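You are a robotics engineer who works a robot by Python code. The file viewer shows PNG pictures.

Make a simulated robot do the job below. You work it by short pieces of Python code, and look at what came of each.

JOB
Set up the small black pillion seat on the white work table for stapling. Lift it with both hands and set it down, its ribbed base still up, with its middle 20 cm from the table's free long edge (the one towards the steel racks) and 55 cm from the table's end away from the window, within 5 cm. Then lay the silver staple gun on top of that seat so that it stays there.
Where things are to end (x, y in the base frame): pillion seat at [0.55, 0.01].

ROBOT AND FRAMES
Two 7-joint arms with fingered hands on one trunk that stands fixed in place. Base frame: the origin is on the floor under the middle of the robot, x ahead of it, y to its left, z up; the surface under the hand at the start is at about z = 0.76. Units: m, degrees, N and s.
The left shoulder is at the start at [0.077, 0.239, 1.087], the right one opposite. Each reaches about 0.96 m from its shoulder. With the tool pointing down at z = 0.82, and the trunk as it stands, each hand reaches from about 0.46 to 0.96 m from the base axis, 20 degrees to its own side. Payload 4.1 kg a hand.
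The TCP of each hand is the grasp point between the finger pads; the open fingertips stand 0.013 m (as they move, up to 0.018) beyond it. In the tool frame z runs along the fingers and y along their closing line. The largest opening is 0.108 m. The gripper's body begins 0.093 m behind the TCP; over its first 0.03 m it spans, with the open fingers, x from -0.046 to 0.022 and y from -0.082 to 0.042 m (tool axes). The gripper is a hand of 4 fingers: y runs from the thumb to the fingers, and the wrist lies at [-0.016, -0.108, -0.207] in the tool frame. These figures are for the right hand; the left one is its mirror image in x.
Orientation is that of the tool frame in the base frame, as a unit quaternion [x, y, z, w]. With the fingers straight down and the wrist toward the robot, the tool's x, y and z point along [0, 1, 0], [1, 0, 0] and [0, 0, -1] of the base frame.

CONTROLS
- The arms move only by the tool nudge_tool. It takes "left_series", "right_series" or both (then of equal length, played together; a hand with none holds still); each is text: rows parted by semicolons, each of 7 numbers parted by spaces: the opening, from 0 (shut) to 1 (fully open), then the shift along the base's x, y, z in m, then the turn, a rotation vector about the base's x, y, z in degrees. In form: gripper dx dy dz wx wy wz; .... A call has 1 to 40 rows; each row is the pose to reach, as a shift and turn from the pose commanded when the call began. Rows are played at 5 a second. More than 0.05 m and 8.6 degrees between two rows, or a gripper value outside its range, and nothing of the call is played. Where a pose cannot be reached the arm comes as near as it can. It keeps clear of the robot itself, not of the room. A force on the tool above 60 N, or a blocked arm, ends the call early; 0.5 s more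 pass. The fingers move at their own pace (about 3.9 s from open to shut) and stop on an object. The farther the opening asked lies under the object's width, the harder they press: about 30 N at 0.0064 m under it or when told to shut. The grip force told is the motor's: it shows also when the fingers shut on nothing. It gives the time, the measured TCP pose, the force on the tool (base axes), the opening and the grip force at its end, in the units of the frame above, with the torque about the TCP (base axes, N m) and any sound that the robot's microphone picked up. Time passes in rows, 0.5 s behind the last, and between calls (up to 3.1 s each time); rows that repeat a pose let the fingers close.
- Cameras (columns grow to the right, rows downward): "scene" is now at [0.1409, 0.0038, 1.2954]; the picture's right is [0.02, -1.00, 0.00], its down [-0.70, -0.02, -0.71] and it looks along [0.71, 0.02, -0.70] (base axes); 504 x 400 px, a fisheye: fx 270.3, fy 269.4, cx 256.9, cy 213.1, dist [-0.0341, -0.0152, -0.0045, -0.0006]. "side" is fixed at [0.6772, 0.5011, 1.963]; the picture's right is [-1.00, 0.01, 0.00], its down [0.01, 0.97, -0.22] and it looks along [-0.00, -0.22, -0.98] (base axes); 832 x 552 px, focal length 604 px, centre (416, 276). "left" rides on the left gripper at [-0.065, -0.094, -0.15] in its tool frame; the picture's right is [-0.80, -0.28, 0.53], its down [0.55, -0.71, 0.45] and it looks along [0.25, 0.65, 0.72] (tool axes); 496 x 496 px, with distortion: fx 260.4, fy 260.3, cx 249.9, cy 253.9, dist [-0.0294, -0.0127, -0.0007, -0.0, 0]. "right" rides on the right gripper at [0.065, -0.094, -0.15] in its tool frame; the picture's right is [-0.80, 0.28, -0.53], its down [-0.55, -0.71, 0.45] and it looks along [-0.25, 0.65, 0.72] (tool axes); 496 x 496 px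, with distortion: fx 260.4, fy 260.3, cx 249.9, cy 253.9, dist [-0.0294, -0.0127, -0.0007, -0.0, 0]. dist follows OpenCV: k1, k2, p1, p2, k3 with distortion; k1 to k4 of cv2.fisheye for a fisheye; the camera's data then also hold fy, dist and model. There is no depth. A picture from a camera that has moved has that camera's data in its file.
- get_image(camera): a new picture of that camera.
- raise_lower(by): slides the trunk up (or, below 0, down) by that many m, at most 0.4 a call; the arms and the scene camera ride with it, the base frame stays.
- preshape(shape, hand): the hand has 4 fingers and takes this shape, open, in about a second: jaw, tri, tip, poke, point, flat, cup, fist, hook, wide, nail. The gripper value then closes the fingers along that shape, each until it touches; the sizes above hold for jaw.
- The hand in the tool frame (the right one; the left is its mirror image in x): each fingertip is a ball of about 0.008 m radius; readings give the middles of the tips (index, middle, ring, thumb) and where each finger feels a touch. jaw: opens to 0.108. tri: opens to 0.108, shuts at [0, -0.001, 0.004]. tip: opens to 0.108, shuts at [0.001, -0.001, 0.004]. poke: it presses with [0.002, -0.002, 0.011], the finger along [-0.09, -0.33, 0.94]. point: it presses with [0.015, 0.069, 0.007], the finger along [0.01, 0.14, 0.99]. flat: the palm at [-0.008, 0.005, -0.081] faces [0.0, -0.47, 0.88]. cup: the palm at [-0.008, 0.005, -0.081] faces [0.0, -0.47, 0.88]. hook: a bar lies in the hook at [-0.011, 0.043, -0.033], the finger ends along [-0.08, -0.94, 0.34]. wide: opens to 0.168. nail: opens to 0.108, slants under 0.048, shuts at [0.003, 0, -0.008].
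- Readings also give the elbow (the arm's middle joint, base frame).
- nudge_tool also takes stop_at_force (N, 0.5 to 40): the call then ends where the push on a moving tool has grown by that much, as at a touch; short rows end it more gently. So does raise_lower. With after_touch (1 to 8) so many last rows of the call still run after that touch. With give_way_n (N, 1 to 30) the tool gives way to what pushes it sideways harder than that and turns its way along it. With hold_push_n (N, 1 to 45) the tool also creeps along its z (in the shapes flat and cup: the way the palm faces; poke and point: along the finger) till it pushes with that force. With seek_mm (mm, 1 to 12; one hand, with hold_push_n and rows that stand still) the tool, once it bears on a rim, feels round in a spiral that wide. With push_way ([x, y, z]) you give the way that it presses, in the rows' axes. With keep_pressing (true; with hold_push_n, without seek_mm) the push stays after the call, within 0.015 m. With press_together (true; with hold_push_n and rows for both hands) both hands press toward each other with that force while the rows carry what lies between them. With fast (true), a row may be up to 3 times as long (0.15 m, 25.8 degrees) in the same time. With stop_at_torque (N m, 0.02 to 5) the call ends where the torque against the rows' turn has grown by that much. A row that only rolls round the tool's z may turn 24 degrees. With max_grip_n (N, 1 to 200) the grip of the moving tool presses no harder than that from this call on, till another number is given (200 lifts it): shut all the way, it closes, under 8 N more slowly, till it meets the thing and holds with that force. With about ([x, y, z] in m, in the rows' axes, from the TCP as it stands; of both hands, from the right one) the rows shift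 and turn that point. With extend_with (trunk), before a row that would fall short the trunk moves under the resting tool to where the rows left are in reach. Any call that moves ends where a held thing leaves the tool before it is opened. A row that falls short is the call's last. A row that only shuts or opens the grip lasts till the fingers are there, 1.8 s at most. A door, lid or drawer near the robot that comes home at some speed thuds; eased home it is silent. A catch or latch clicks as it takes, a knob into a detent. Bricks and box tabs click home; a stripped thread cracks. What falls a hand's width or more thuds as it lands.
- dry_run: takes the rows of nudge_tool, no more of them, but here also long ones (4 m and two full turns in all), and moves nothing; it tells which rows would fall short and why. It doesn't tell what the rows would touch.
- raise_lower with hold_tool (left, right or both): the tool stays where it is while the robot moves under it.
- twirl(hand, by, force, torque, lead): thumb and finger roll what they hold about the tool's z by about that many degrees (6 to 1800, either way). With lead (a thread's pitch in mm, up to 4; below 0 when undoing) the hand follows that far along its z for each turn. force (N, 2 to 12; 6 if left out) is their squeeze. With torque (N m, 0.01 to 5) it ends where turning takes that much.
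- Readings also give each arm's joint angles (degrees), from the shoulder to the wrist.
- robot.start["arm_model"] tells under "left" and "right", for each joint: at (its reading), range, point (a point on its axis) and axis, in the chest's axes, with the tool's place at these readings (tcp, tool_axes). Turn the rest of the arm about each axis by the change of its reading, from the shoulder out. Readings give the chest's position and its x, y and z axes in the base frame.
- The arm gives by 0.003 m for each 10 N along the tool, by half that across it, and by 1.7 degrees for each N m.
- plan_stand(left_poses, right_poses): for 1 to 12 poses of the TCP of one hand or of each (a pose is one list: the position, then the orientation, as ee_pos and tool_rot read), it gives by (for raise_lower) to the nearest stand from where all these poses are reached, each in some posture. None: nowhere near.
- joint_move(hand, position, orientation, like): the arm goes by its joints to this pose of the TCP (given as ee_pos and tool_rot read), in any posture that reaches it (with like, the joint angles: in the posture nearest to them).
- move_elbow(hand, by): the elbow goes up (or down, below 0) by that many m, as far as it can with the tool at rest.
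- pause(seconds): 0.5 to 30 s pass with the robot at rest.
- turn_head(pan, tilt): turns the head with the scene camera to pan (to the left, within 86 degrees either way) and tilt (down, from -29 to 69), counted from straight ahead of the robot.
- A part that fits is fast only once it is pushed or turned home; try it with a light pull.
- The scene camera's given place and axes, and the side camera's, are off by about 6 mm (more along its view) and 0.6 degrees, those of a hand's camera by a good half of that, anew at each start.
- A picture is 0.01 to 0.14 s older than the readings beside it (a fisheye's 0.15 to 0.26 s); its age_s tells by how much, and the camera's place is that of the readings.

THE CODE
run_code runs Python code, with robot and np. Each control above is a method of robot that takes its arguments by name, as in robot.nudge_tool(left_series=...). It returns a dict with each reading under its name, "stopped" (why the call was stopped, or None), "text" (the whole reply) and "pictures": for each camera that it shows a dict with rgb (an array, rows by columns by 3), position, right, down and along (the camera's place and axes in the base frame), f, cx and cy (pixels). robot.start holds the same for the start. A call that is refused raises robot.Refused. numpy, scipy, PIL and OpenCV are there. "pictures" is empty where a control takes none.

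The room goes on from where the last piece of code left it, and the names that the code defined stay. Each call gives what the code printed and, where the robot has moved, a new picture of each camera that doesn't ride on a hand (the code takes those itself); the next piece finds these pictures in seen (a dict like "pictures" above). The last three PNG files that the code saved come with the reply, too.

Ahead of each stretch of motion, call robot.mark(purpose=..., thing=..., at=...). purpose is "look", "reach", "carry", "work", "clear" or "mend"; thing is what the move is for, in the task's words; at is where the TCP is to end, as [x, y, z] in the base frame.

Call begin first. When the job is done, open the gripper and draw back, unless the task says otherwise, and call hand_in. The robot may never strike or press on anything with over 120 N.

Request:
begin()

```text
The code runs in /workdir/runs/start0.
clock: 0.0
left_ee_pos: [0.4915, 0.4083, 1.0278]
left_tool_rot: [0.707, 0.707, -0.001, -0.001]
left_force: [0.9, -0.2, 0.5]
left_torque: [0.03, 0.05, -0.02]
left_grip_width: 0.1074
left_gripper_force: 0.1
left_shape: jaw
left_fingertips: [[-0.0085, 0.0607, 0.004], [0.01, 0.0625, 0.0044], [0.0276, 0.0613, -0.0003], [0.0068, -0.0608, 0.002]]
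left_joint angles: [18.4, 82.8, 12.1, 137.3, 78.0, -91.8, 50.0]
left_elbow: [0.1537, 0.6151, 1.0659]
right_ee_pos: [0.6711, -0.0732, 1.0142]
right_tool_rot: [0.707, 0.707, -0.001, 0.0]
right_force: [-0.3, 0.8, -0.3]
right_torque: [-0.03, 0.03, 0.02]
right_grip_width: 0.1079
right_gripper_force: 0.1
right_shape: jaw
right_fingertips: [[0.0088, 0.0611, 0.0039], [-0.0103, 0.0622, 0.0044], [-0.0275, 0.0628, -0.0005], [-0.0076, -0.0614, 0.0024]]
right_joint angles: [73.0, 37.1, -45.1, 111.0, 50.3, -106.1, 70.6]
right_elbow: [0.45, -0.3636, 1.0481]
trunk travel left (down, up): [-0.592, 0.348]
chest position: [0.0031, 0.0014, 1.0852]
chest axes: [[1.0, 0.0, -0.0037], [0.0, 1.0, -0.0014], [0.0037, 0.0014, 1.0]]
head pan, tilt: [1.4, 44.2]
at 0 s; pictures: scene, side
```

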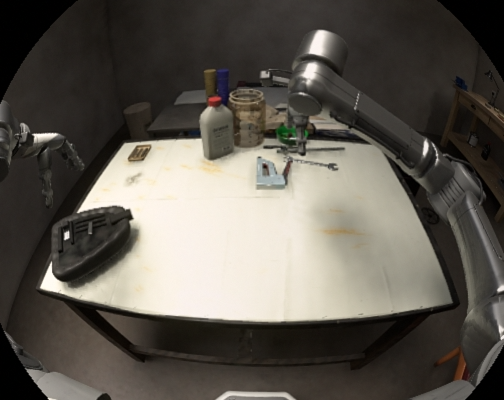

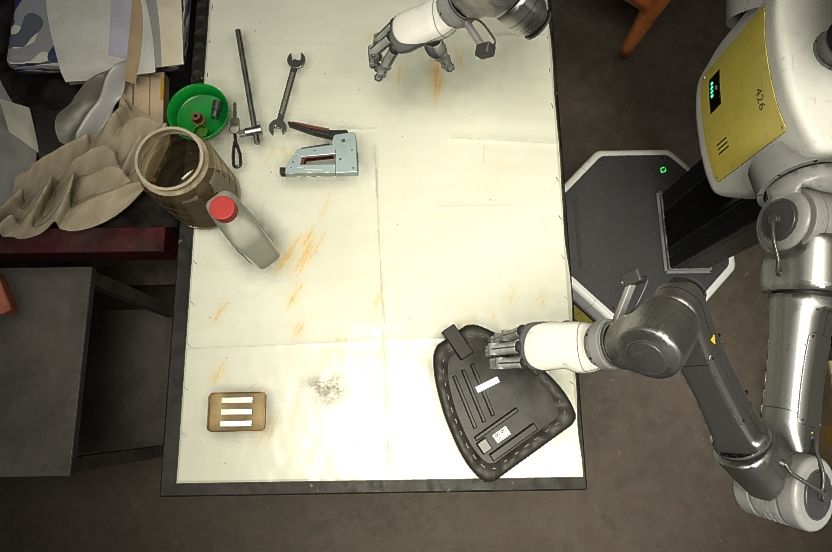

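```python
from PIL import Image
import cv2
S=robot.start
print(S.keys())
for k,p in S['pictures'].items():
    print(k,{a:b for a,b in p.items() if a!='rgb'})
print(S['arm_model'])
def crop(p,box,sc,name):
    im=Image.fromarray(np.asarray(p['rgb']).astype(np.uint8)).crop(box)
    im=im.resize((im.width*sc,im.height*sc),Image.BICUBIC); im.save(name)
def gam(p,g=0.5):
    q=dict(p); q['rgb']=(255*(np.asarray(p['rgb'])/255.)**g).astype(np.uint8); return q
crop(gam(S['pictures']['side'],0.6),(410,300,610,500),5,'a.png')
crop(gam(S['pictures']['scene'],0.6),(20,170,180,310),6,'b.png')
L=robot.get_image(camera='left')['pictures']['left']
crop(gam(L,0.7),(0,0,496,496),2,'c.png')
```

```text
dict_keys(['stopped', 'text', 'clock', 'left_ee_pos', 'left_tool_rot', 'left_force', 'left_torque', 'left_grip_width', 'left_gripper_force', 'left_shape', 'left_fingertips', 'left_joint angles', 'left_elbow', 'right_ee_pos', 'right_tool_rot', 'right_force', 'right_torque', 'right_grip_width', 'right_gripper_force', 'right_shape', 'right_fingertips', 'right_joint angles', 'right_elbow', 'trunk travel left (down, up)', 'chest position', 'chest axes', 'head pan, tilt', 'pictures', 'arm_model'])
scene {'position': array([0.1409, 0.0038, 1.2954]), 'right': array([ 0.0236, -0.9997,  0.0013]), 'down': array([-0.6997, -0.0174, -0.7143]), 'along': array([ 0.7141,  0.0159, -0.6999]), 'f': 270.3, 'cx': 256.9, 'cy': 213.1, 'fy': 269.4, 'dist': array([-0.0341, -0.0152, -0.0045, -0.0006]), 'model': 'fisheye', 'age_s': 0.234}
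right {'position': array([ 0.5786, -0.0062,  1.1634]), 'right': array([ 0.2846, -0.7972,  0.5324]), 'down': array([-0.7057, -0.55  , -0.4465]), 'along': array([ 0.6489, -0.2486, -0.7192]), 'f': 260.4, 'cx': 249.9, 'cy': 253.9, 'fy': 260.3, 'dist': array([-0.0294, -0.0127, -0.0007, -0.    ,  0.    ]), 'model': 'radial', 'age_s': 0.022}
left {'position': array([0.3973, 0.3436, 1.1783]), 'right': array([-0.2852, -0.7983, -0.5304]), 'down': array([-0.7051,  0.5497, -0.448 ]), 'along': array([ 0.6493,  0.2462, -0.7196]), 'f': 260.4, 'cx': 249.9, 'cy': 253.9, 'fy': 260.3, 'dist': array([-0.0294, -0.0127, -0.0007, -0.    ,  0.    ]), 'model': 'radial', 'age_s': 0.029}
side {'position': array([0.6772, 0.5011, 1.963 ]), 'right': array([-0.9999,  0.0148,  0.    ]), 'down': array([ 0.0144,  0.9749, -0.222 ]), 'along': array([-0.0033, -0.2219, -0.9751]), 'f': 604.1, 'cx': 416.0, 'cy': 276.0, 'age_s': 0.089}
{'left': {'at': [18.37, 82.77, 12.09, 137.3, 78.03, -91.78, 50.04], 'range': [[-66.0, 170.0], [-23.0, 147.0], [-147.0, 147.0], [2.0, 144.0], [-164.0, 164.0], [-115.0, 115.0], [-172.0, 172.0]], 'point': [[0.066, 0.1641, 0.0008], [0.0728, 0.2374, 0.002], [0.0878, 0.3507, -0.01], [0.1502, 0.6129, -0.0222], [0.2249, 0.5516, 0.0307], [0.375, 0.4212, 0.1538], [0.4083, 0.4213, 0.11]], 'axis': [[0.0011, -0.9549, -0.2968], [0.948, -0.0935, 0.3044], [-0.1306, -0.986, 0.1039], [0.4826, -0.1548, -0.8621], [-0.4914, 0.7669, -0.4127], [-0.6092, -0.6413, -0.4665], [-0.6069, -0.0016, 0.7948]], 'slides': [False, False, False, False, False, False, False], 'tcp': [0.4845, 0.4054, -0.0525], 'tool_axes': [[0.0, 1.0, 0.002], [1.0, 0.0, 0.0064], [0.0064, 0.002, -1.0]]}, 'right': {'at': [72.95, 37.12, -45.06, 111.0, 50.31, -106.09, 70.59], 'range': [[-66.0, 170.0], [-23.0, 147.0], [-147.0, 147.0], [2.0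, 144.0], [-164.0, 164.0], [-115.0, 115.0], [-172.0, 172.0]], 'point': [[0.066, -0.1672, 0.0003], [0.0867, -0.2362, 0.015], [0.19, -0.283, -0.0034], [0.4448, -0.3664, -0.0341], [0.4853, -0.2735, 0.0094], [0.5532, -0.0919, 0.14], [0.5866, -0.0918, 0.0963]], 'axis': [[-0.0011, -0.9558, 0.2942], [-0.2898, -0.2813, -0.9148], [0.8994, -0.4069, -0.1598], [-0.0261, -0.4149, 0.9095], [0.0851, 0.9056, 0.4155], [0.7498, -0.3329, 0.5718], [0.6068, 0.0016, -0.7948]], 'slides': [False, False, False, False, False, False, False], 'tcp': [0.6628, -0.0753, -0.0663], 'tool_axes': [[-0.0006, 1.0, 0.0016], [1.0, 0.0006, 0.0063], [0.0063, 0.0016, -1.0]]}}
at 0 s; pictures: a.png, b.png, c.png
```

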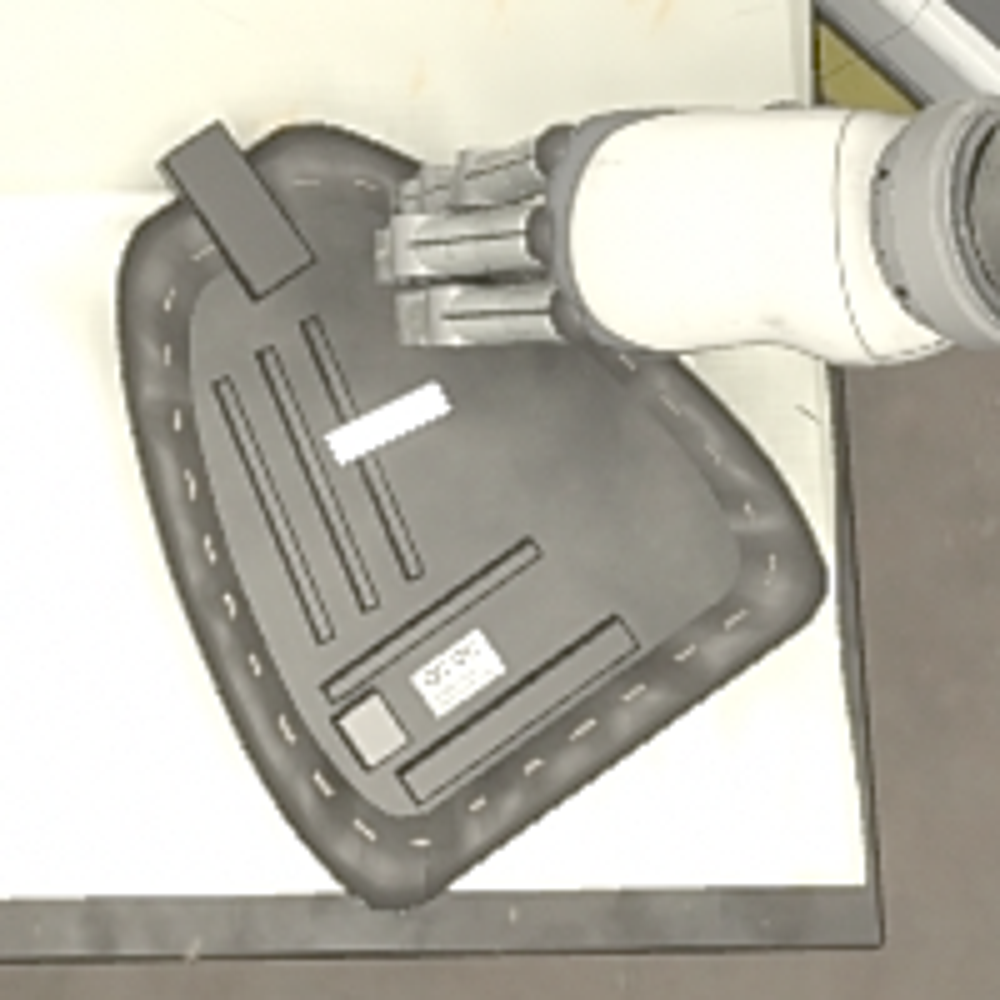

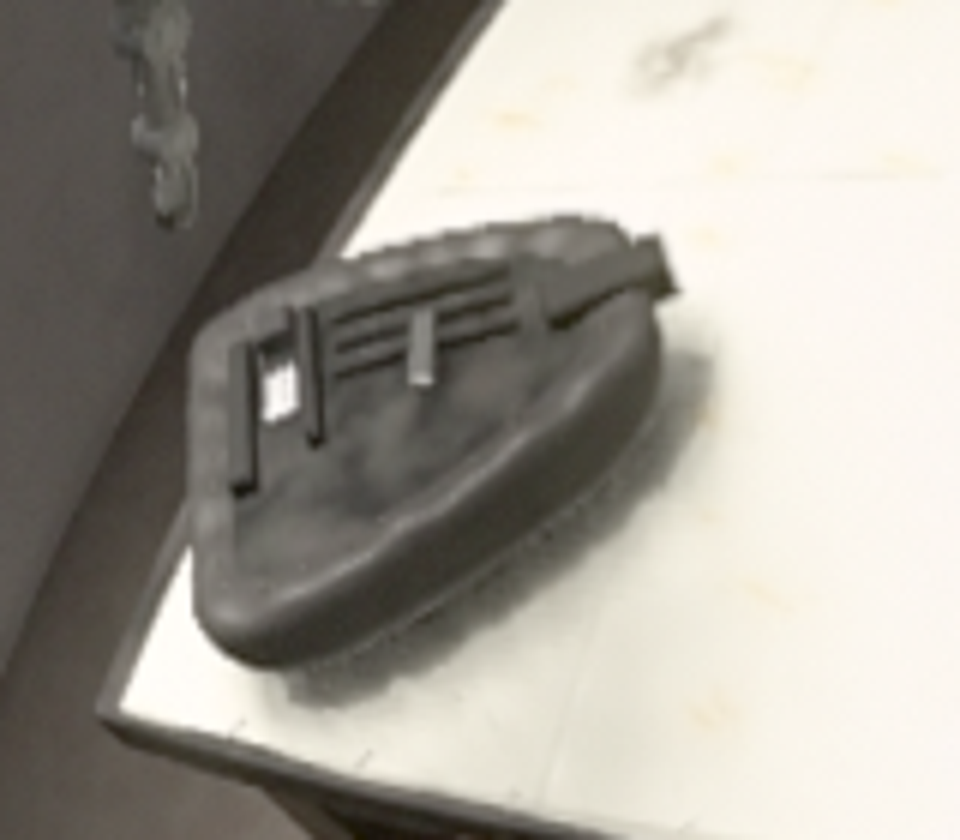

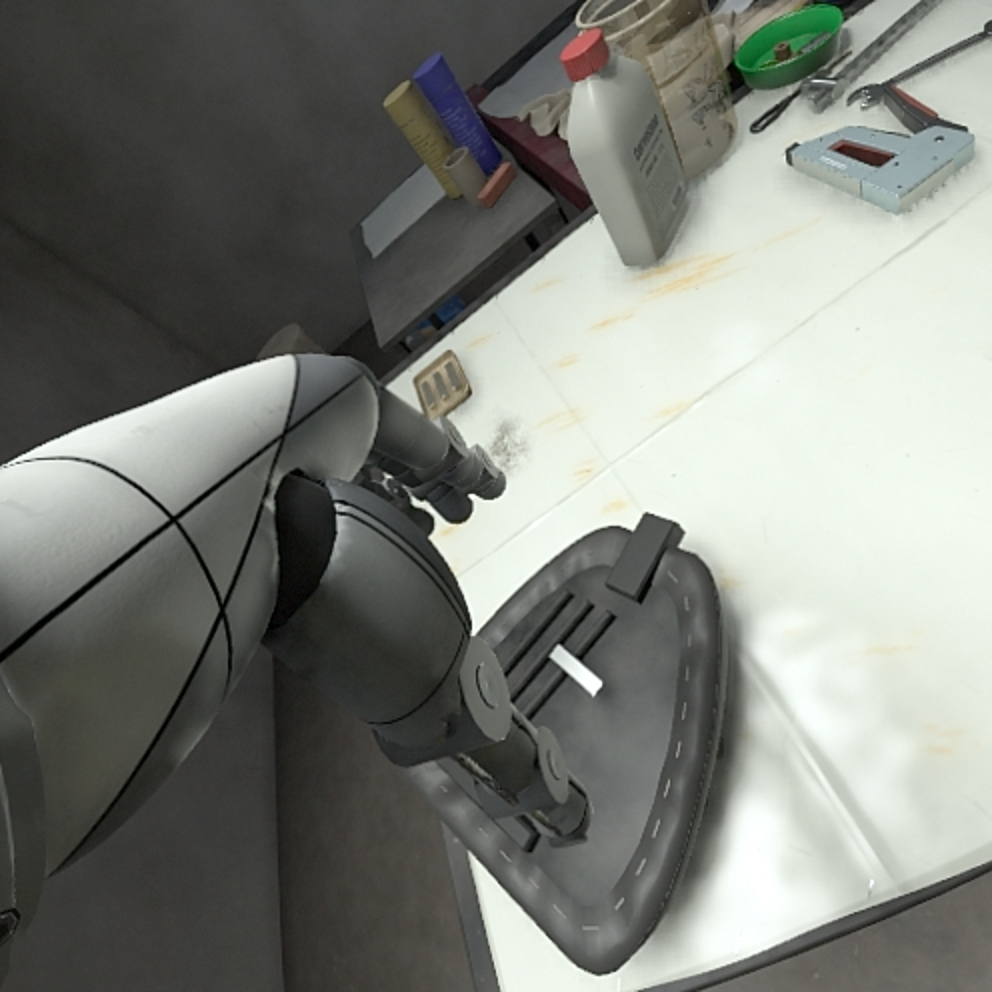

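```python
from scipy.spatial.transform import Rotation as Rot
def Kof(p): return np.array([[p['f'],0,p['cx']],[0,p.get('fy',p['f']),p['cy']],[0,0,1.]])
def Rof(p): return np.array([p['right'],p['down'],p['along']],float)
def ray(p,u,v):
    pt=np.array([[[u,v]]],float)
    if p.get('model')=='fisheye': n=cv2.fisheye.undistortPoints(pt,Kof(p),np.array(p['dist'],float))[0,0]
    elif 'dist' in p: n=cv2.undistortPoints(pt,Kof(p),np.array(p['dist'],float))[0,0]
    else: n=[(u-p['cx'])/p['f'],(v-p['cy'])/p['f']]
    d=Rof(p).T@np.array([n[0],n[1],1.]); return np.array(p['position'],float),d/np.linalg.norm(d)
def onz(p,u,v,z):
    o,d=ray(p,u,v); return o+d*(z-o[2])/d[2]
def proj(p,X):
    X=np.atleast_2d(np.array(X,float)); c=(X-p['position'])@Rof(p).T
    if p.get('model')=='fisheye': return cv2.fisheye.projectPoints(c[None],np.zeros(3),np.zeros(3),Kof(p),np.array(p['dist'],float))[0][0]
    return cv2.projectPoints(c,np.zeros(3),np.zeros(3),Kof(p),np.array(p.get('dist',np.zeros(5)),float))[0][:,0]
def tri(*obs):
    A=np.zeros((3,3));b=np.zeros(3);rs=[]
    for p,u,v in obs:
        o,d=ray(p,u,v);M=np.eye(3)-np.outer(d,d);A+=M;b+=M@o;rs.append((o,M))
    X=np.linalg.solve(A,b); return X.round(4),[round(float(np.linalg.norm(M@(X-o))),4) for o,M in rs]
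np.set_printoptions(precision=4,suppress=True,linewidth=160)
P0=S['pictures']; L0=L
R0=robot.get_image(camera='right')['pictures']['right']
crop(gam(R0,0.8),(0,0,496,496),2,'a.png')
crop(gam(L0,0.6),(190,240,390,496),4,'b.png')
crop(P0['side'],(250,90,390,200),7,'c.png')
```

```text
at 0 s; pictures: a.png, b.png, c.png
```

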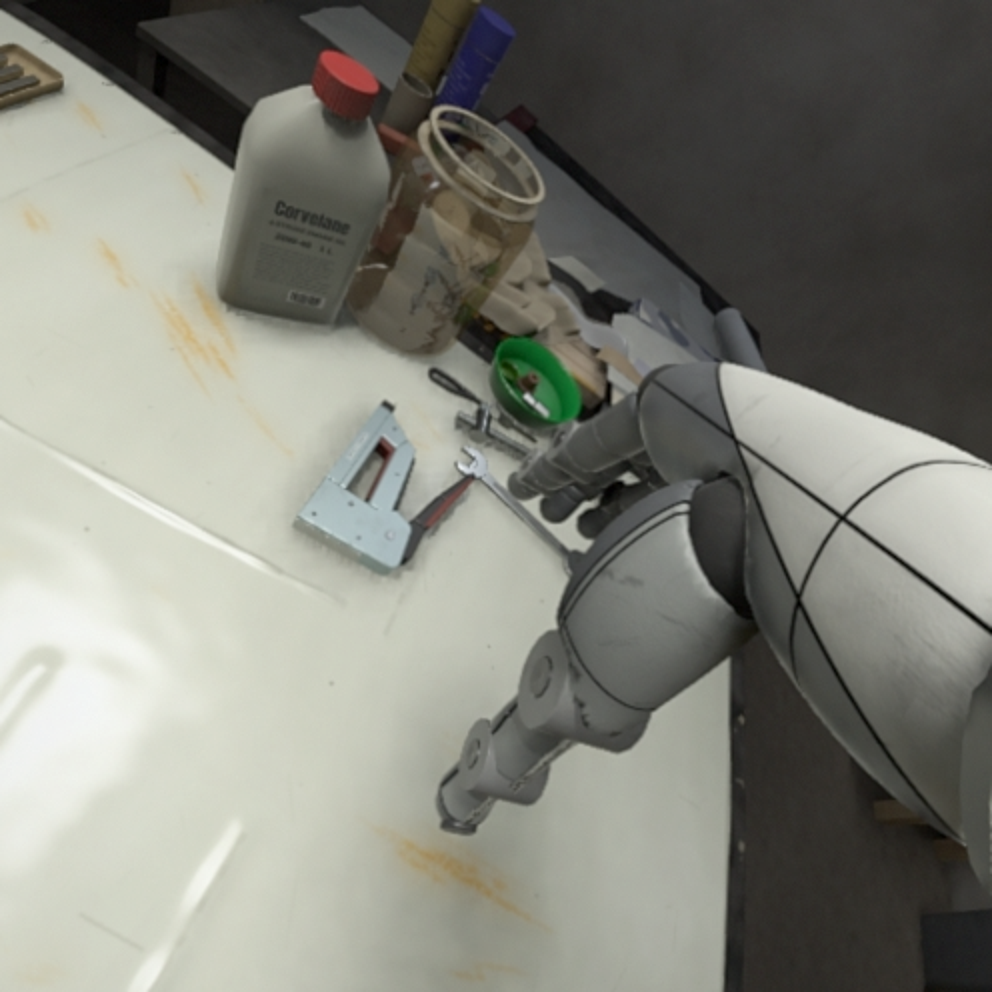

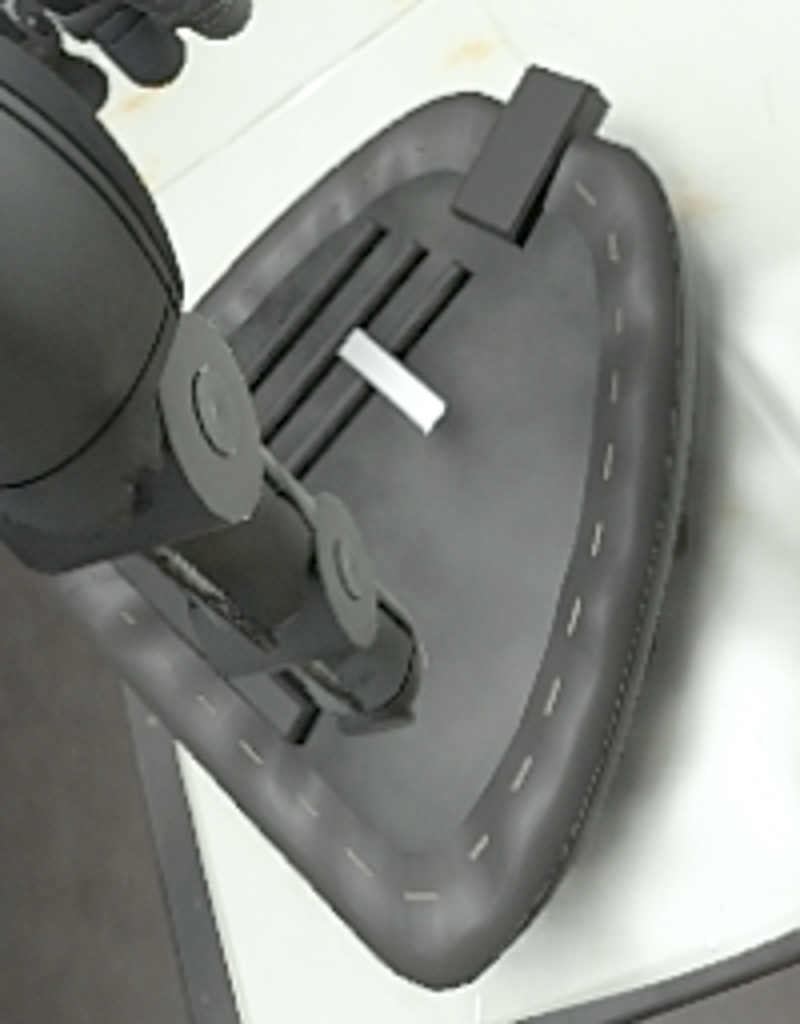

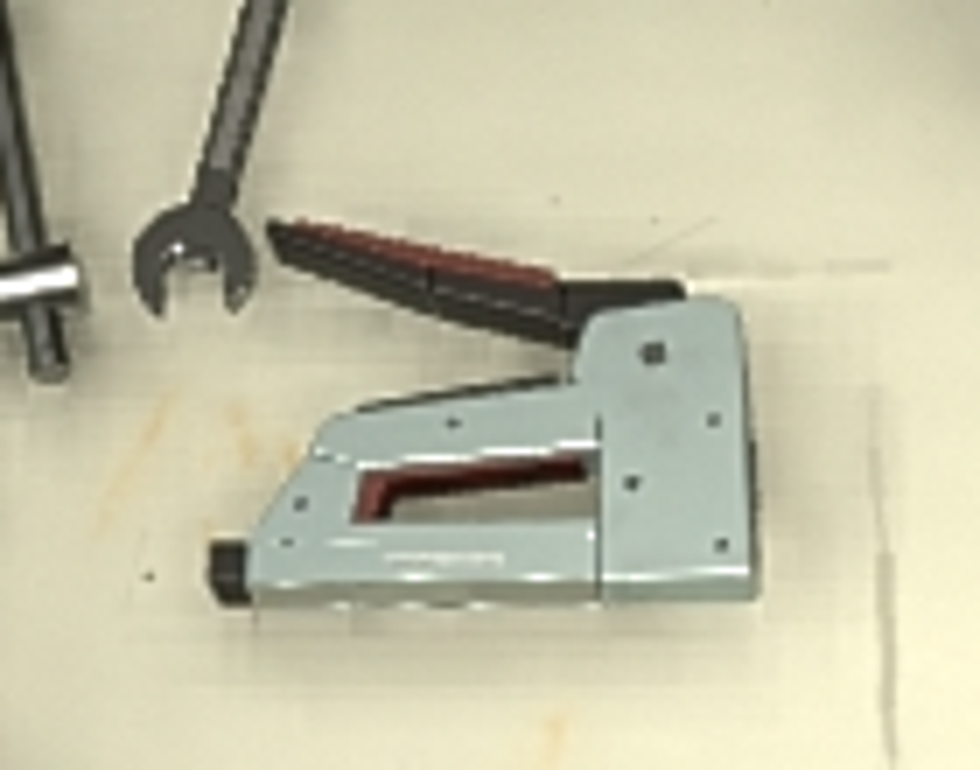

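```python
sd=P0['side']; sc=P0['scene']
s=lambda x,y:(sd,410+x/5,300+y/5)
l=lambda x,y:(L0,190+x/4-.5,240+y/4-.5)
c=lambda x,y:(sc,20+x/6-.5,170+y/6-.5)
print('tongue')
print(tri(s(160,163),l(533,66)),tri(s(218,120),l(590,85)),tri(s(315,260),l(515,238)),tri(s(258,300),l(452,207)))
print('bar',tri(s(332,450),l(350,338)),tri(s(445,395),l(437,413)),tri(s(445,395),l(437,413),c(421,378)),tri(s(332,450),l(350,338),c(421,313)))
print('ribs',tri(s(222,380),l(378,222)),tri(s(265,348),l(415,243)),tri(s(311,318),l(459,265)))
print('thick rib end',tri(s(638,648),l(295,738),c(235,490)))
print('staples',tri(s(771,566),l(421,895)),tri(s(735,620),l(358,861)),tri(s(685,652),l(307,804)),tri(s(634,692),l(251,751)))
print('table corner',tri(s(866,885),c(118,708)), onz(*s(866,885),.76), onz(*c(118,708),.76))
for uv in [(585,488),(162,495),(552,10),(568,250),(195,10)]: print(onz(sd,*uv,.76))
print('outline')
out=[(120,260),(135,220),(175,195),(250,148),(290,127),(330,125),(380,143),(420,165),(690,365),(760,440),(800,510),(828,580),(815,615),(700,700),(560,800),(440,895),(400,910),(360,900),(300,830),(230,710),(170,570),(130,400)]
for z in(0.80,0.82):
    print(z,np.array([onz(*s(*q),z)[:2] for q in out]).T)
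g=lambda x,y:(sd,250+x/7,90+y/7)
r=lambda x,y:(R0,x/2-.5,y/2-.5)
l2=lambda x,y:(L0,x/2-.5,y/2-.5)
print('gun',tri(g(653,352),r(390,535)),tri(g(653,352),r(390,535),l2(939,139)),tri(g(722,545),r(314,514)),tri(g(275,228),r(472,478)),tri(g(250,580),r(380,408)))
```

```text
tongue
(array([0.6256, 0.3536, 0.8255]), [0.0009, 0.0009]) (array([0.6033, 0.339 , 0.8289]), [0.0019, 0.0019]) (array([0.5679, 0.3916, 0.8256]), [0.0016, 0.0016]) (array([0.5901, 0.4064, 0.8289]), [0.0015, 0.0015])
bar (array([0.5642, 0.4623, 0.832 ]), [0.002, 0.002]) (array([0.5225, 0.4425, 0.8356]), [0.0014, 0.0014]) (array([0.5212, 0.4431, 0.8418]), [0.0033, 0.0019, 0.0031]) (array([0.5618, 0.4632, 0.8398]), [0.0049, 0.0027, 0.005])
ribs (array([0.6038, 0.4358, 0.8249]), [0.0019, 0.0019]) (array([0.5872, 0.425 , 0.8262]), [0.0026, 0.0026]) (array([0.5699, 0.4138, 0.8265]), [0.0023, 0.0023])
thick rib end (array([0.4542, 0.5335, 0.8332]), [0.0029, 0.0025, 0.0024])
staples (array([0.404 , 0.5059, 0.8316]), [0.0028, 0.0028]) (array([0.4175, 0.5249, 0.8267]), [0.0026, 0.0026]) (array([0.4366, 0.536 , 0.8272]), [0.0026, 0.0026]) (array([0.4566, 0.5497, 0.8291]), [0.0025, 0.0025])
table corner (array([0.3614, 0.6239, 0.7696]), [0.003, 0.003]) [0.3615 0.6233 0.76  ] [0.3633 0.6378 0.76  ]
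[0.3596 0.6432 0.76  ]
[1.1585 0.6439 0.76  ]
[ 0.3553 -0.3872  0.76  ]
[0.3589 0.177  0.76  ]
[ 1.1656 -0.3992  0.76  ]
outline
0.8 [[0.6409 0.6348 0.6192 0.5897 0.5739 0.5584 0.5393 0.5242 0.4247 0.3999 0.3866 0.378  0.3838 0.4287 0.4827 0.5285 0.5434 0.5579 0.5791 0.6036 0.6246 0.6383]
 [0.3865 0.3713 0.3619 0.3441 0.3361 0.3356 0.3429 0.3516 0.4296 0.4581 0.4843 0.5101 0.5228 0.5528 0.5877 0.6204 0.6255 0.6217 0.5969 0.5538 0.5028 0.4396]]
0.82 [[0.6416 0.6356 0.6202 0.5912 0.5757 0.5604 0.5417 0.5268 0.429  0.4047 0.3916 0.3831 0.3888 0.433  0.4861 0.5311 0.5457 0.56   0.5808 0.6049 0.6255 0.6389]
 [0.3885 0.3735 0.3642 0.3468 0.339  0.3384 0.3456 0.3542 0.4308 0.4588 0.4846 0.5099 0.5224 0.5519 0.5862 0.6184 0.6233 0.6197 0.5952 0.5529 0.5028 0.4407]]
gun (array([ 0.8191, -0.0546,  0.7952]), [0.0032, 0.0032]) (array([ 0.8189, -0.0563,  0.7919]), [0.0035, 0.0038, 0.0029]) (array([0.7983, 0.0056, 0.7938]), [0.0023, 0.0023]) (array([ 0.9354, -0.1002,  0.7852]), [0.0043, 0.0043]) (array([0.9385, 0.0131, 0.7881]), [0.0031, 0.0031])
at 0 s; pictures: none, as the robot has not moved
```

```python
def ortho(p,c,u,v,hu,hv,z,res=0.0005,g=0.6,grid=0.02):
    a=np.arange(-hu,hu,res);b=np.arange(hv,-hv,-res)
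    A,B=np.meshgrid(a,b)
    X=np.stack([c[0]+A*u[0]+B*v[0],c[1]+A*u[1]+B*v[1],np.full_like(A,z)],-1).reshape(-1,3)
    uv=proj(p,X).reshape(A.shape+(2,)).astype(np.float32)
    if 'dist' not in p: uv-=0.5
    im=cv2.remap(gam(p,g)['rgb'],uv[...,0],uv[...,1],cv2.INTER_CUBIC)
    if grid:
        ov=im.copy()
        for k in range(-int(hu/grid),int(hu/grid)+1):
            x=int(round((k*grid+hu)/res)); cv2.line(ov,(x,0),(x,im.shape[0]),(255,0,0) if k==0 else (0,120,255),1)
        for k in range(-int(hv/grid),int(hv/grid)+1):
            y=int(round((hv-k*grid)/res)); cv2.line(ov,(0,y),(im.shape[1],y),(255,0,0) if k==0 else (0,120,255),1)
        im=(0.65*im+0.35*ov).astype(np.uint8)
    return im
C=np.array([0.536,0.464]); ax=np.array([0.545,-0.838]); ax/=np.linalg.norm(ax); lat=np.array([-ax[1],ax[0]])
ims=[ortho(p,C,ax,lat,0.17,0.14,0.82) for p in (sd,L0,sc)]
ims.append(ortho(sc,C,ax,lat,0.17,0.14,0.78))
Image.fromarray(np.vstack([np.hstack(ims[:2]),np.hstack(ims[2:])])).save('a.png')
ims=[ortho(p,[0.8,0.15],[0,-1],[1,0],0.5,0.45,0.76,res=0.0014,g=2.0,grid=0.1) for p in (sd,L0,sc,R0)]
Image.fromarray(np.vstack([np.hstack(ims[:2]),np.hstack(ims[2:])])).save('b.png')
```

```text
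at 0 s; pictures: a.png, b.png
```

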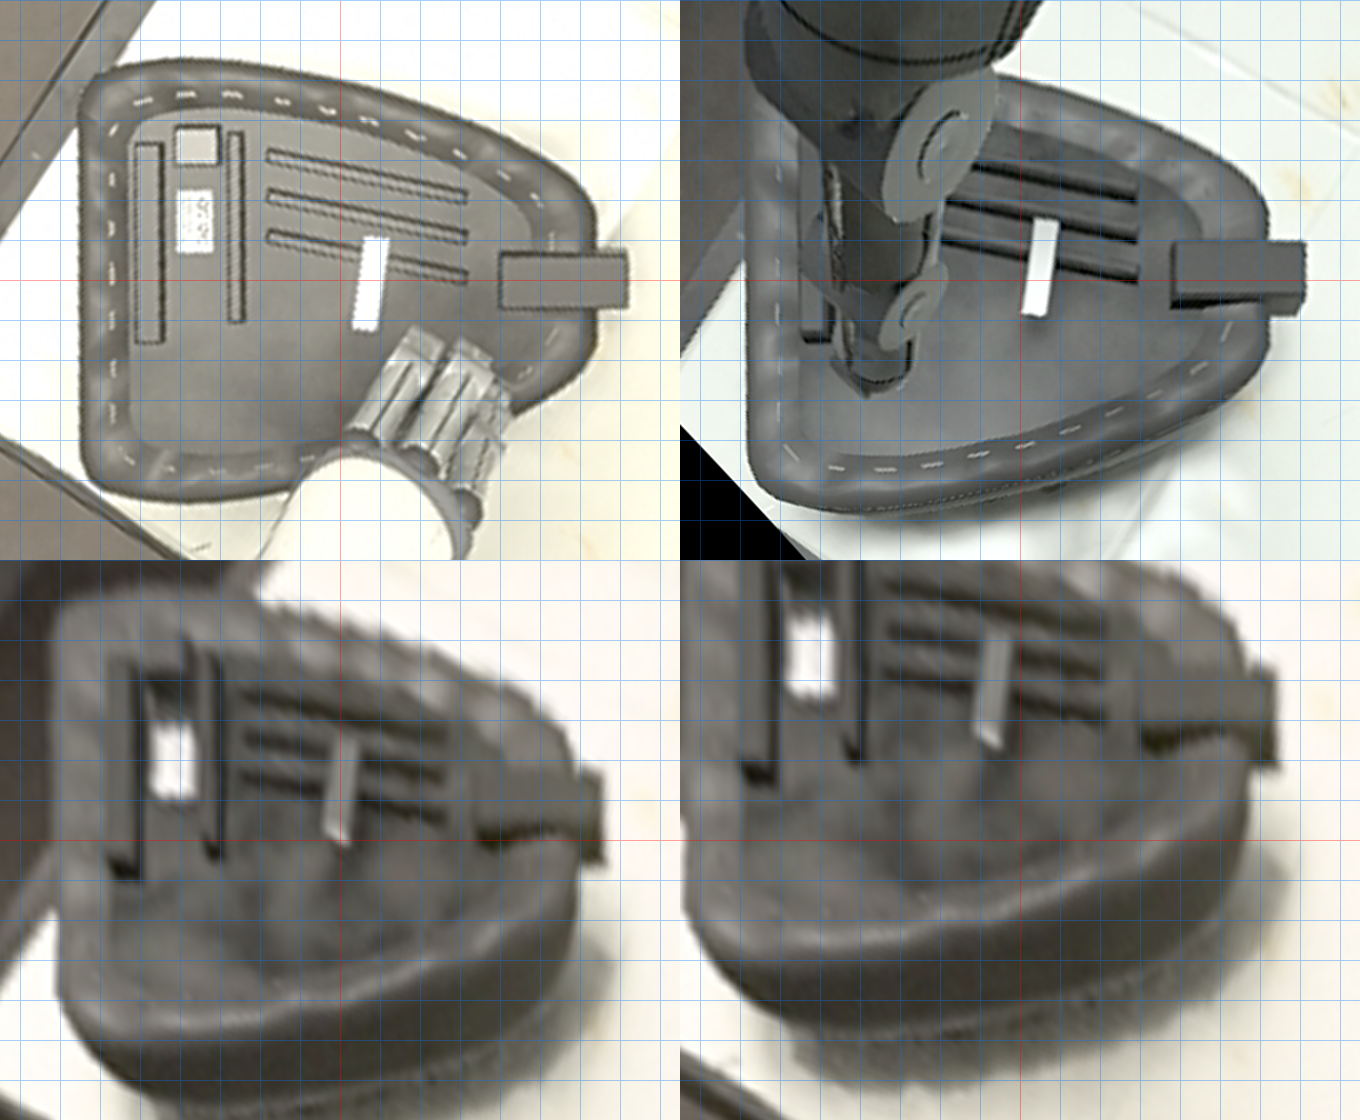

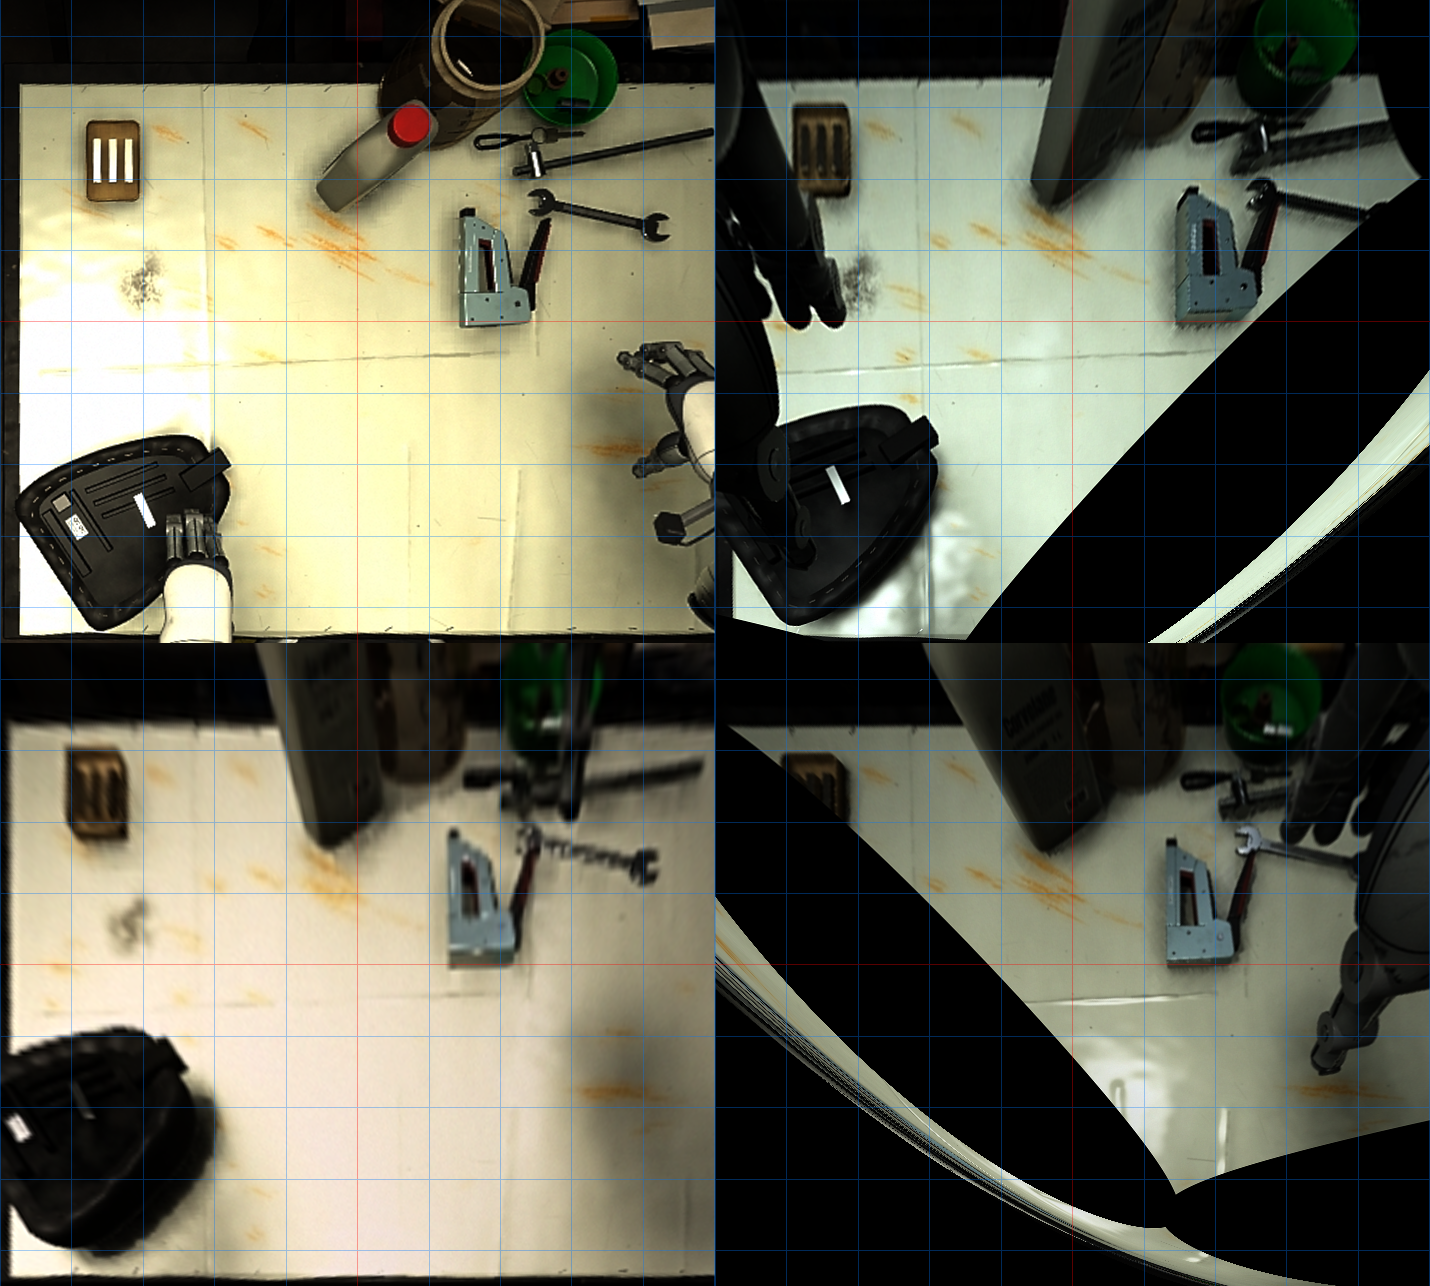

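```python
from scipy.optimize import least_squares
AM=S['arm_model']; CH=np.array(S['chest position']); CA=np.array(S['chest axes']).T
def fk(h,q,dz=0,pts=False):
    m=AM[h];R=np.eye(3);t=np.zeros(3);P=[]
    for i in range(7):
        p=np.array(m['point'][i]);a=np.array(m['axis'][i]);a=a/np.linalg.norm(a)
        P.append(R@p+t)
        Ri=Rot.from_rotvec(a*np.radians(q[i]-m['at'][i])).as_matrix()
        t=R@(p-Ri@p)+t;R=R@Ri
    o=CH+[0,0,dz]
    X=o+CA@(R@np.array(m['tcp'])+t);T=CA@R@np.array(m['tool_axes']).T
    if pts: return X,T,np.array([o+CA@p for p in P])
    return X,T
def ik(h,X,T,q0,dz=0,w=2e-5):
    rg=np.array(AM[h]['range'],float)
    def f(q):
        x,t=fk(h,q,dz);return np.r_[x-X,0.2*Rot.from_matrix(t@T.T).as_rotvec(),w*(q-q0)]
    r_=least_squares(f,np.clip(q0,rg[:,0]+3.1,rg[:,1]-3.1),bounds=(rg[:,0]+3,rg[:,1]-3))
    return r_.x,np.linalg.norm(r_.fun[:6])
for h in('left','right'): print(fk(h,AM[h]['at'])[0],S[h+'_ee_pos'])
def flatR(inw,theta,lean,latv):
    inw=np.r_[inw,0.];latv=np.r_[latv,0.];th=np.radians(theta);le=np.radians(lean)
    dn=np.array([0,0,-1.])*np.cos(le)+latv*np.sin(le)
    f=inw*np.sin(th)+dn*np.cos(th);n=inw*np.cos(th)-dn*np.sin(th)
    a=np.arctan2(.47,.88);y=np.cos(a)*f-np.sin(a)*n;z=np.sin(a)*f+np.cos(a)*n
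    return np.array([np.cross(y,z),y,z]).T
C=np.array([0.535,0.466])
for th in(25,35,40):
  for le in(20,30,40):
    for h,sg in(('right',1),('left',-1)):
        T=flatR(-sg*ax,th,le,lat);tip=np.array([-0.01*sg,0.114,-0.021])
        X=np.r_[C+sg*ax*0.138,0.787]-T@tip
        q,e=ik(h,X,T,np.array(AM[h]['at']))
        print(th,le,h,X,q.round(0),round(e,4))
print('wall',[onz(sc,*uv,0) for uv in[(8,318),(40,250),(120,140)]])
crop(gam(sc,0.5),(0,0,504,400),2,'a.png')
```

```text
[0.4874 0.4067 1.0303] [0.4915, 0.4083, 1.0278]
[ 0.6657 -0.074   1.0166] [0.6711, -0.0732, 1.0142]
25 20 right [0.571  0.3572 0.8963] [ 65. -12. -30.  63.  71. -78. 109.] 0.0
25 20 left [0.4501 0.543  0.8963] [-15.  51.  43. 113.  99. -85. 114.] 0.0
25 30 right [0.5555 0.3471 0.8896] [ 57. -10. -33.  74.  65. -73. 106.] 0.0
25 30 left [0.4346 0.5329 0.8896] [-17.  44.  46. 119.  94. -83. 107.] 0.0
25 40 right [0.5411 0.3378 0.8798] [ 50.  -9. -35.  82.  60. -68. 101.] 0.0
25 40 left [0.4203 0.5236 0.8798] [-18.  37.  48. 123.  90. -79.  98.] 0.0
35 20 right [0.581  0.3399 0.8991] [ 65. -11. -24.  56.  80. -78.  98.] 0.0
35 20 left [0.4384 0.5592 0.8991] [-16.  52.  45. 105. 110. -84. 104.] 0.0
35 30 right [0.5651 0.3295 0.8922] [ 57. -10. -27.  68.  76. -74.  95.] 0.0
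35 30 left [0.4224 0.5489 0.8922] [-18.  46.  48. 110. 107. -82.  97.] 0.0
35 40 right [0.5504 0.32   0.8821] [ 51.  -8. -29.  75.  74. -70.  88.] 0.0
35 40 left [0.4077 0.5393 0.8821] [-19.  40.  50. 113. 104. -80.  87.] 0.0
40 20 right [0.5865 0.3314 0.8993] [ 66. -12. -20.  50.  84. -80.  92.] 0.0
40 20 left [0.4328 0.5677 0.8993] [-16.  52.  45. 100. 115. -85. 100.] 0.0
40 30 right [0.5705 0.321  0.8924] [ 58. -10. -23.  62.  82. -76.  88.] 0.0
40 30 left [0.4168 0.5573 0.8924] [-17.  46.  48. 105. 112. -84.  92.] 0.0
40 40 right [0.5558 0.3114 0.8822] [ 52.  -9. -25.  70.  80. -72.  81.] 0.0
40 40 left [0.4021 0.5477 0.8822] [-18.  41.  50. 108. 110. -82.  83.] 0.0
wall [array([0.3272, 1.812 , 0.    ]), array([1.0025, 1.7349, 0.    ]), array([2.6264, 1.6329, 0.    ])]
at 0 s; pictures: a.png
```

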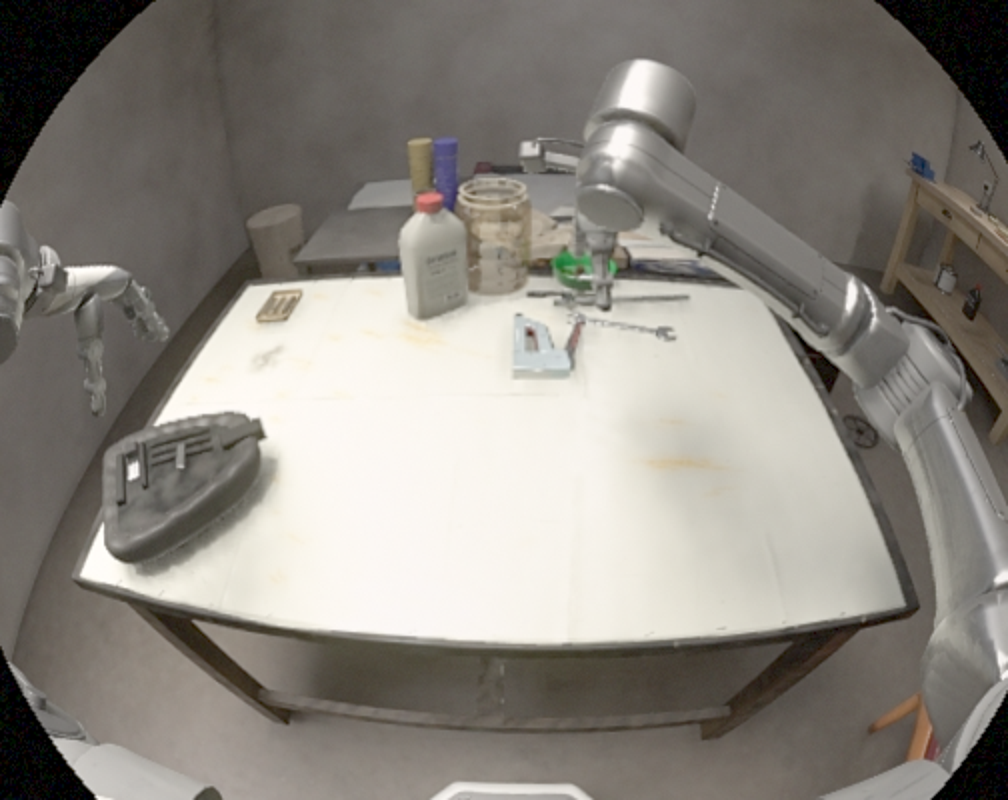

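```python
robot.mark(purpose='reach',thing='pillion seat',at=[0.59,0.34,0.90])
robot.preshape(shape='flat',hand='left')
rd=robot.preshape(shape='flat',hand='right')
print(rd['text'])
crop(gam(robot.get_image(camera='right')['pictures']['right'],0.8),(0,0,496,496),2,'a.png')
```

```text
clock: 1.8
left_ee_pos: [0.4918, 0.4082, 1.0276]
left_tool_rot: [0.707, 0.707, -0.001, 0.0]
left_force: [-0.1, -0.8, -0.5]
left_torque: [-0.01, -0.02, 0.04]
left_grip_width: 0.0
left_gripper_force: 0.1
left_shape: flat
left_fingertips: [[-0.0124, 0.1005, -0.0226], [0.0122, 0.1143, -0.0211], [0.0342, 0.1052, -0.0253], [-0.0141, 0.0541, -0.03]]
left_joint angles: [18.4, 82.8, 12.0, 137.2, 78.1, -91.7, 50.0]
left_elbow: [0.1537, 0.6151, 1.0659]
right_ee_pos: [0.6713, -0.0732, 1.0143]
right_tool_rot: [0.707, 0.707, -0.001, 0.0]
right_force: [-0.5, -0.1, 0.8]
right_torque: [-0.01, -0.03, -0.01]
right_grip_width: 0.0
right_gripper_force: 0.0
right_shape: flat
right_fingertips: [[0.0115, 0.1001, -0.0214], [-0.0113, 0.1095, -0.0165], [-0.0343, 0.1026, -0.0239], [0.0128, 0.0484, -0.0248]]
right_joint angles: [73.0, 37.1, -45.1, 110.9, 50.4, -106.1, 70.5]
right_elbow: [0.4493, -0.3671, 1.0506]
trunk travel left (down, up): [-0.592, 0.348]
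chest position: [0.0031, 0.0014, 1.0852]
chest axes: [[1.0, 0.0, -0.0037], [0.0, 1.0, -0.0014], [0.0037, 0.0014, 1.0]]
head pan, tilt: [1.4, 44.2]
at 2 s; pictures: scene, side, a.png
```

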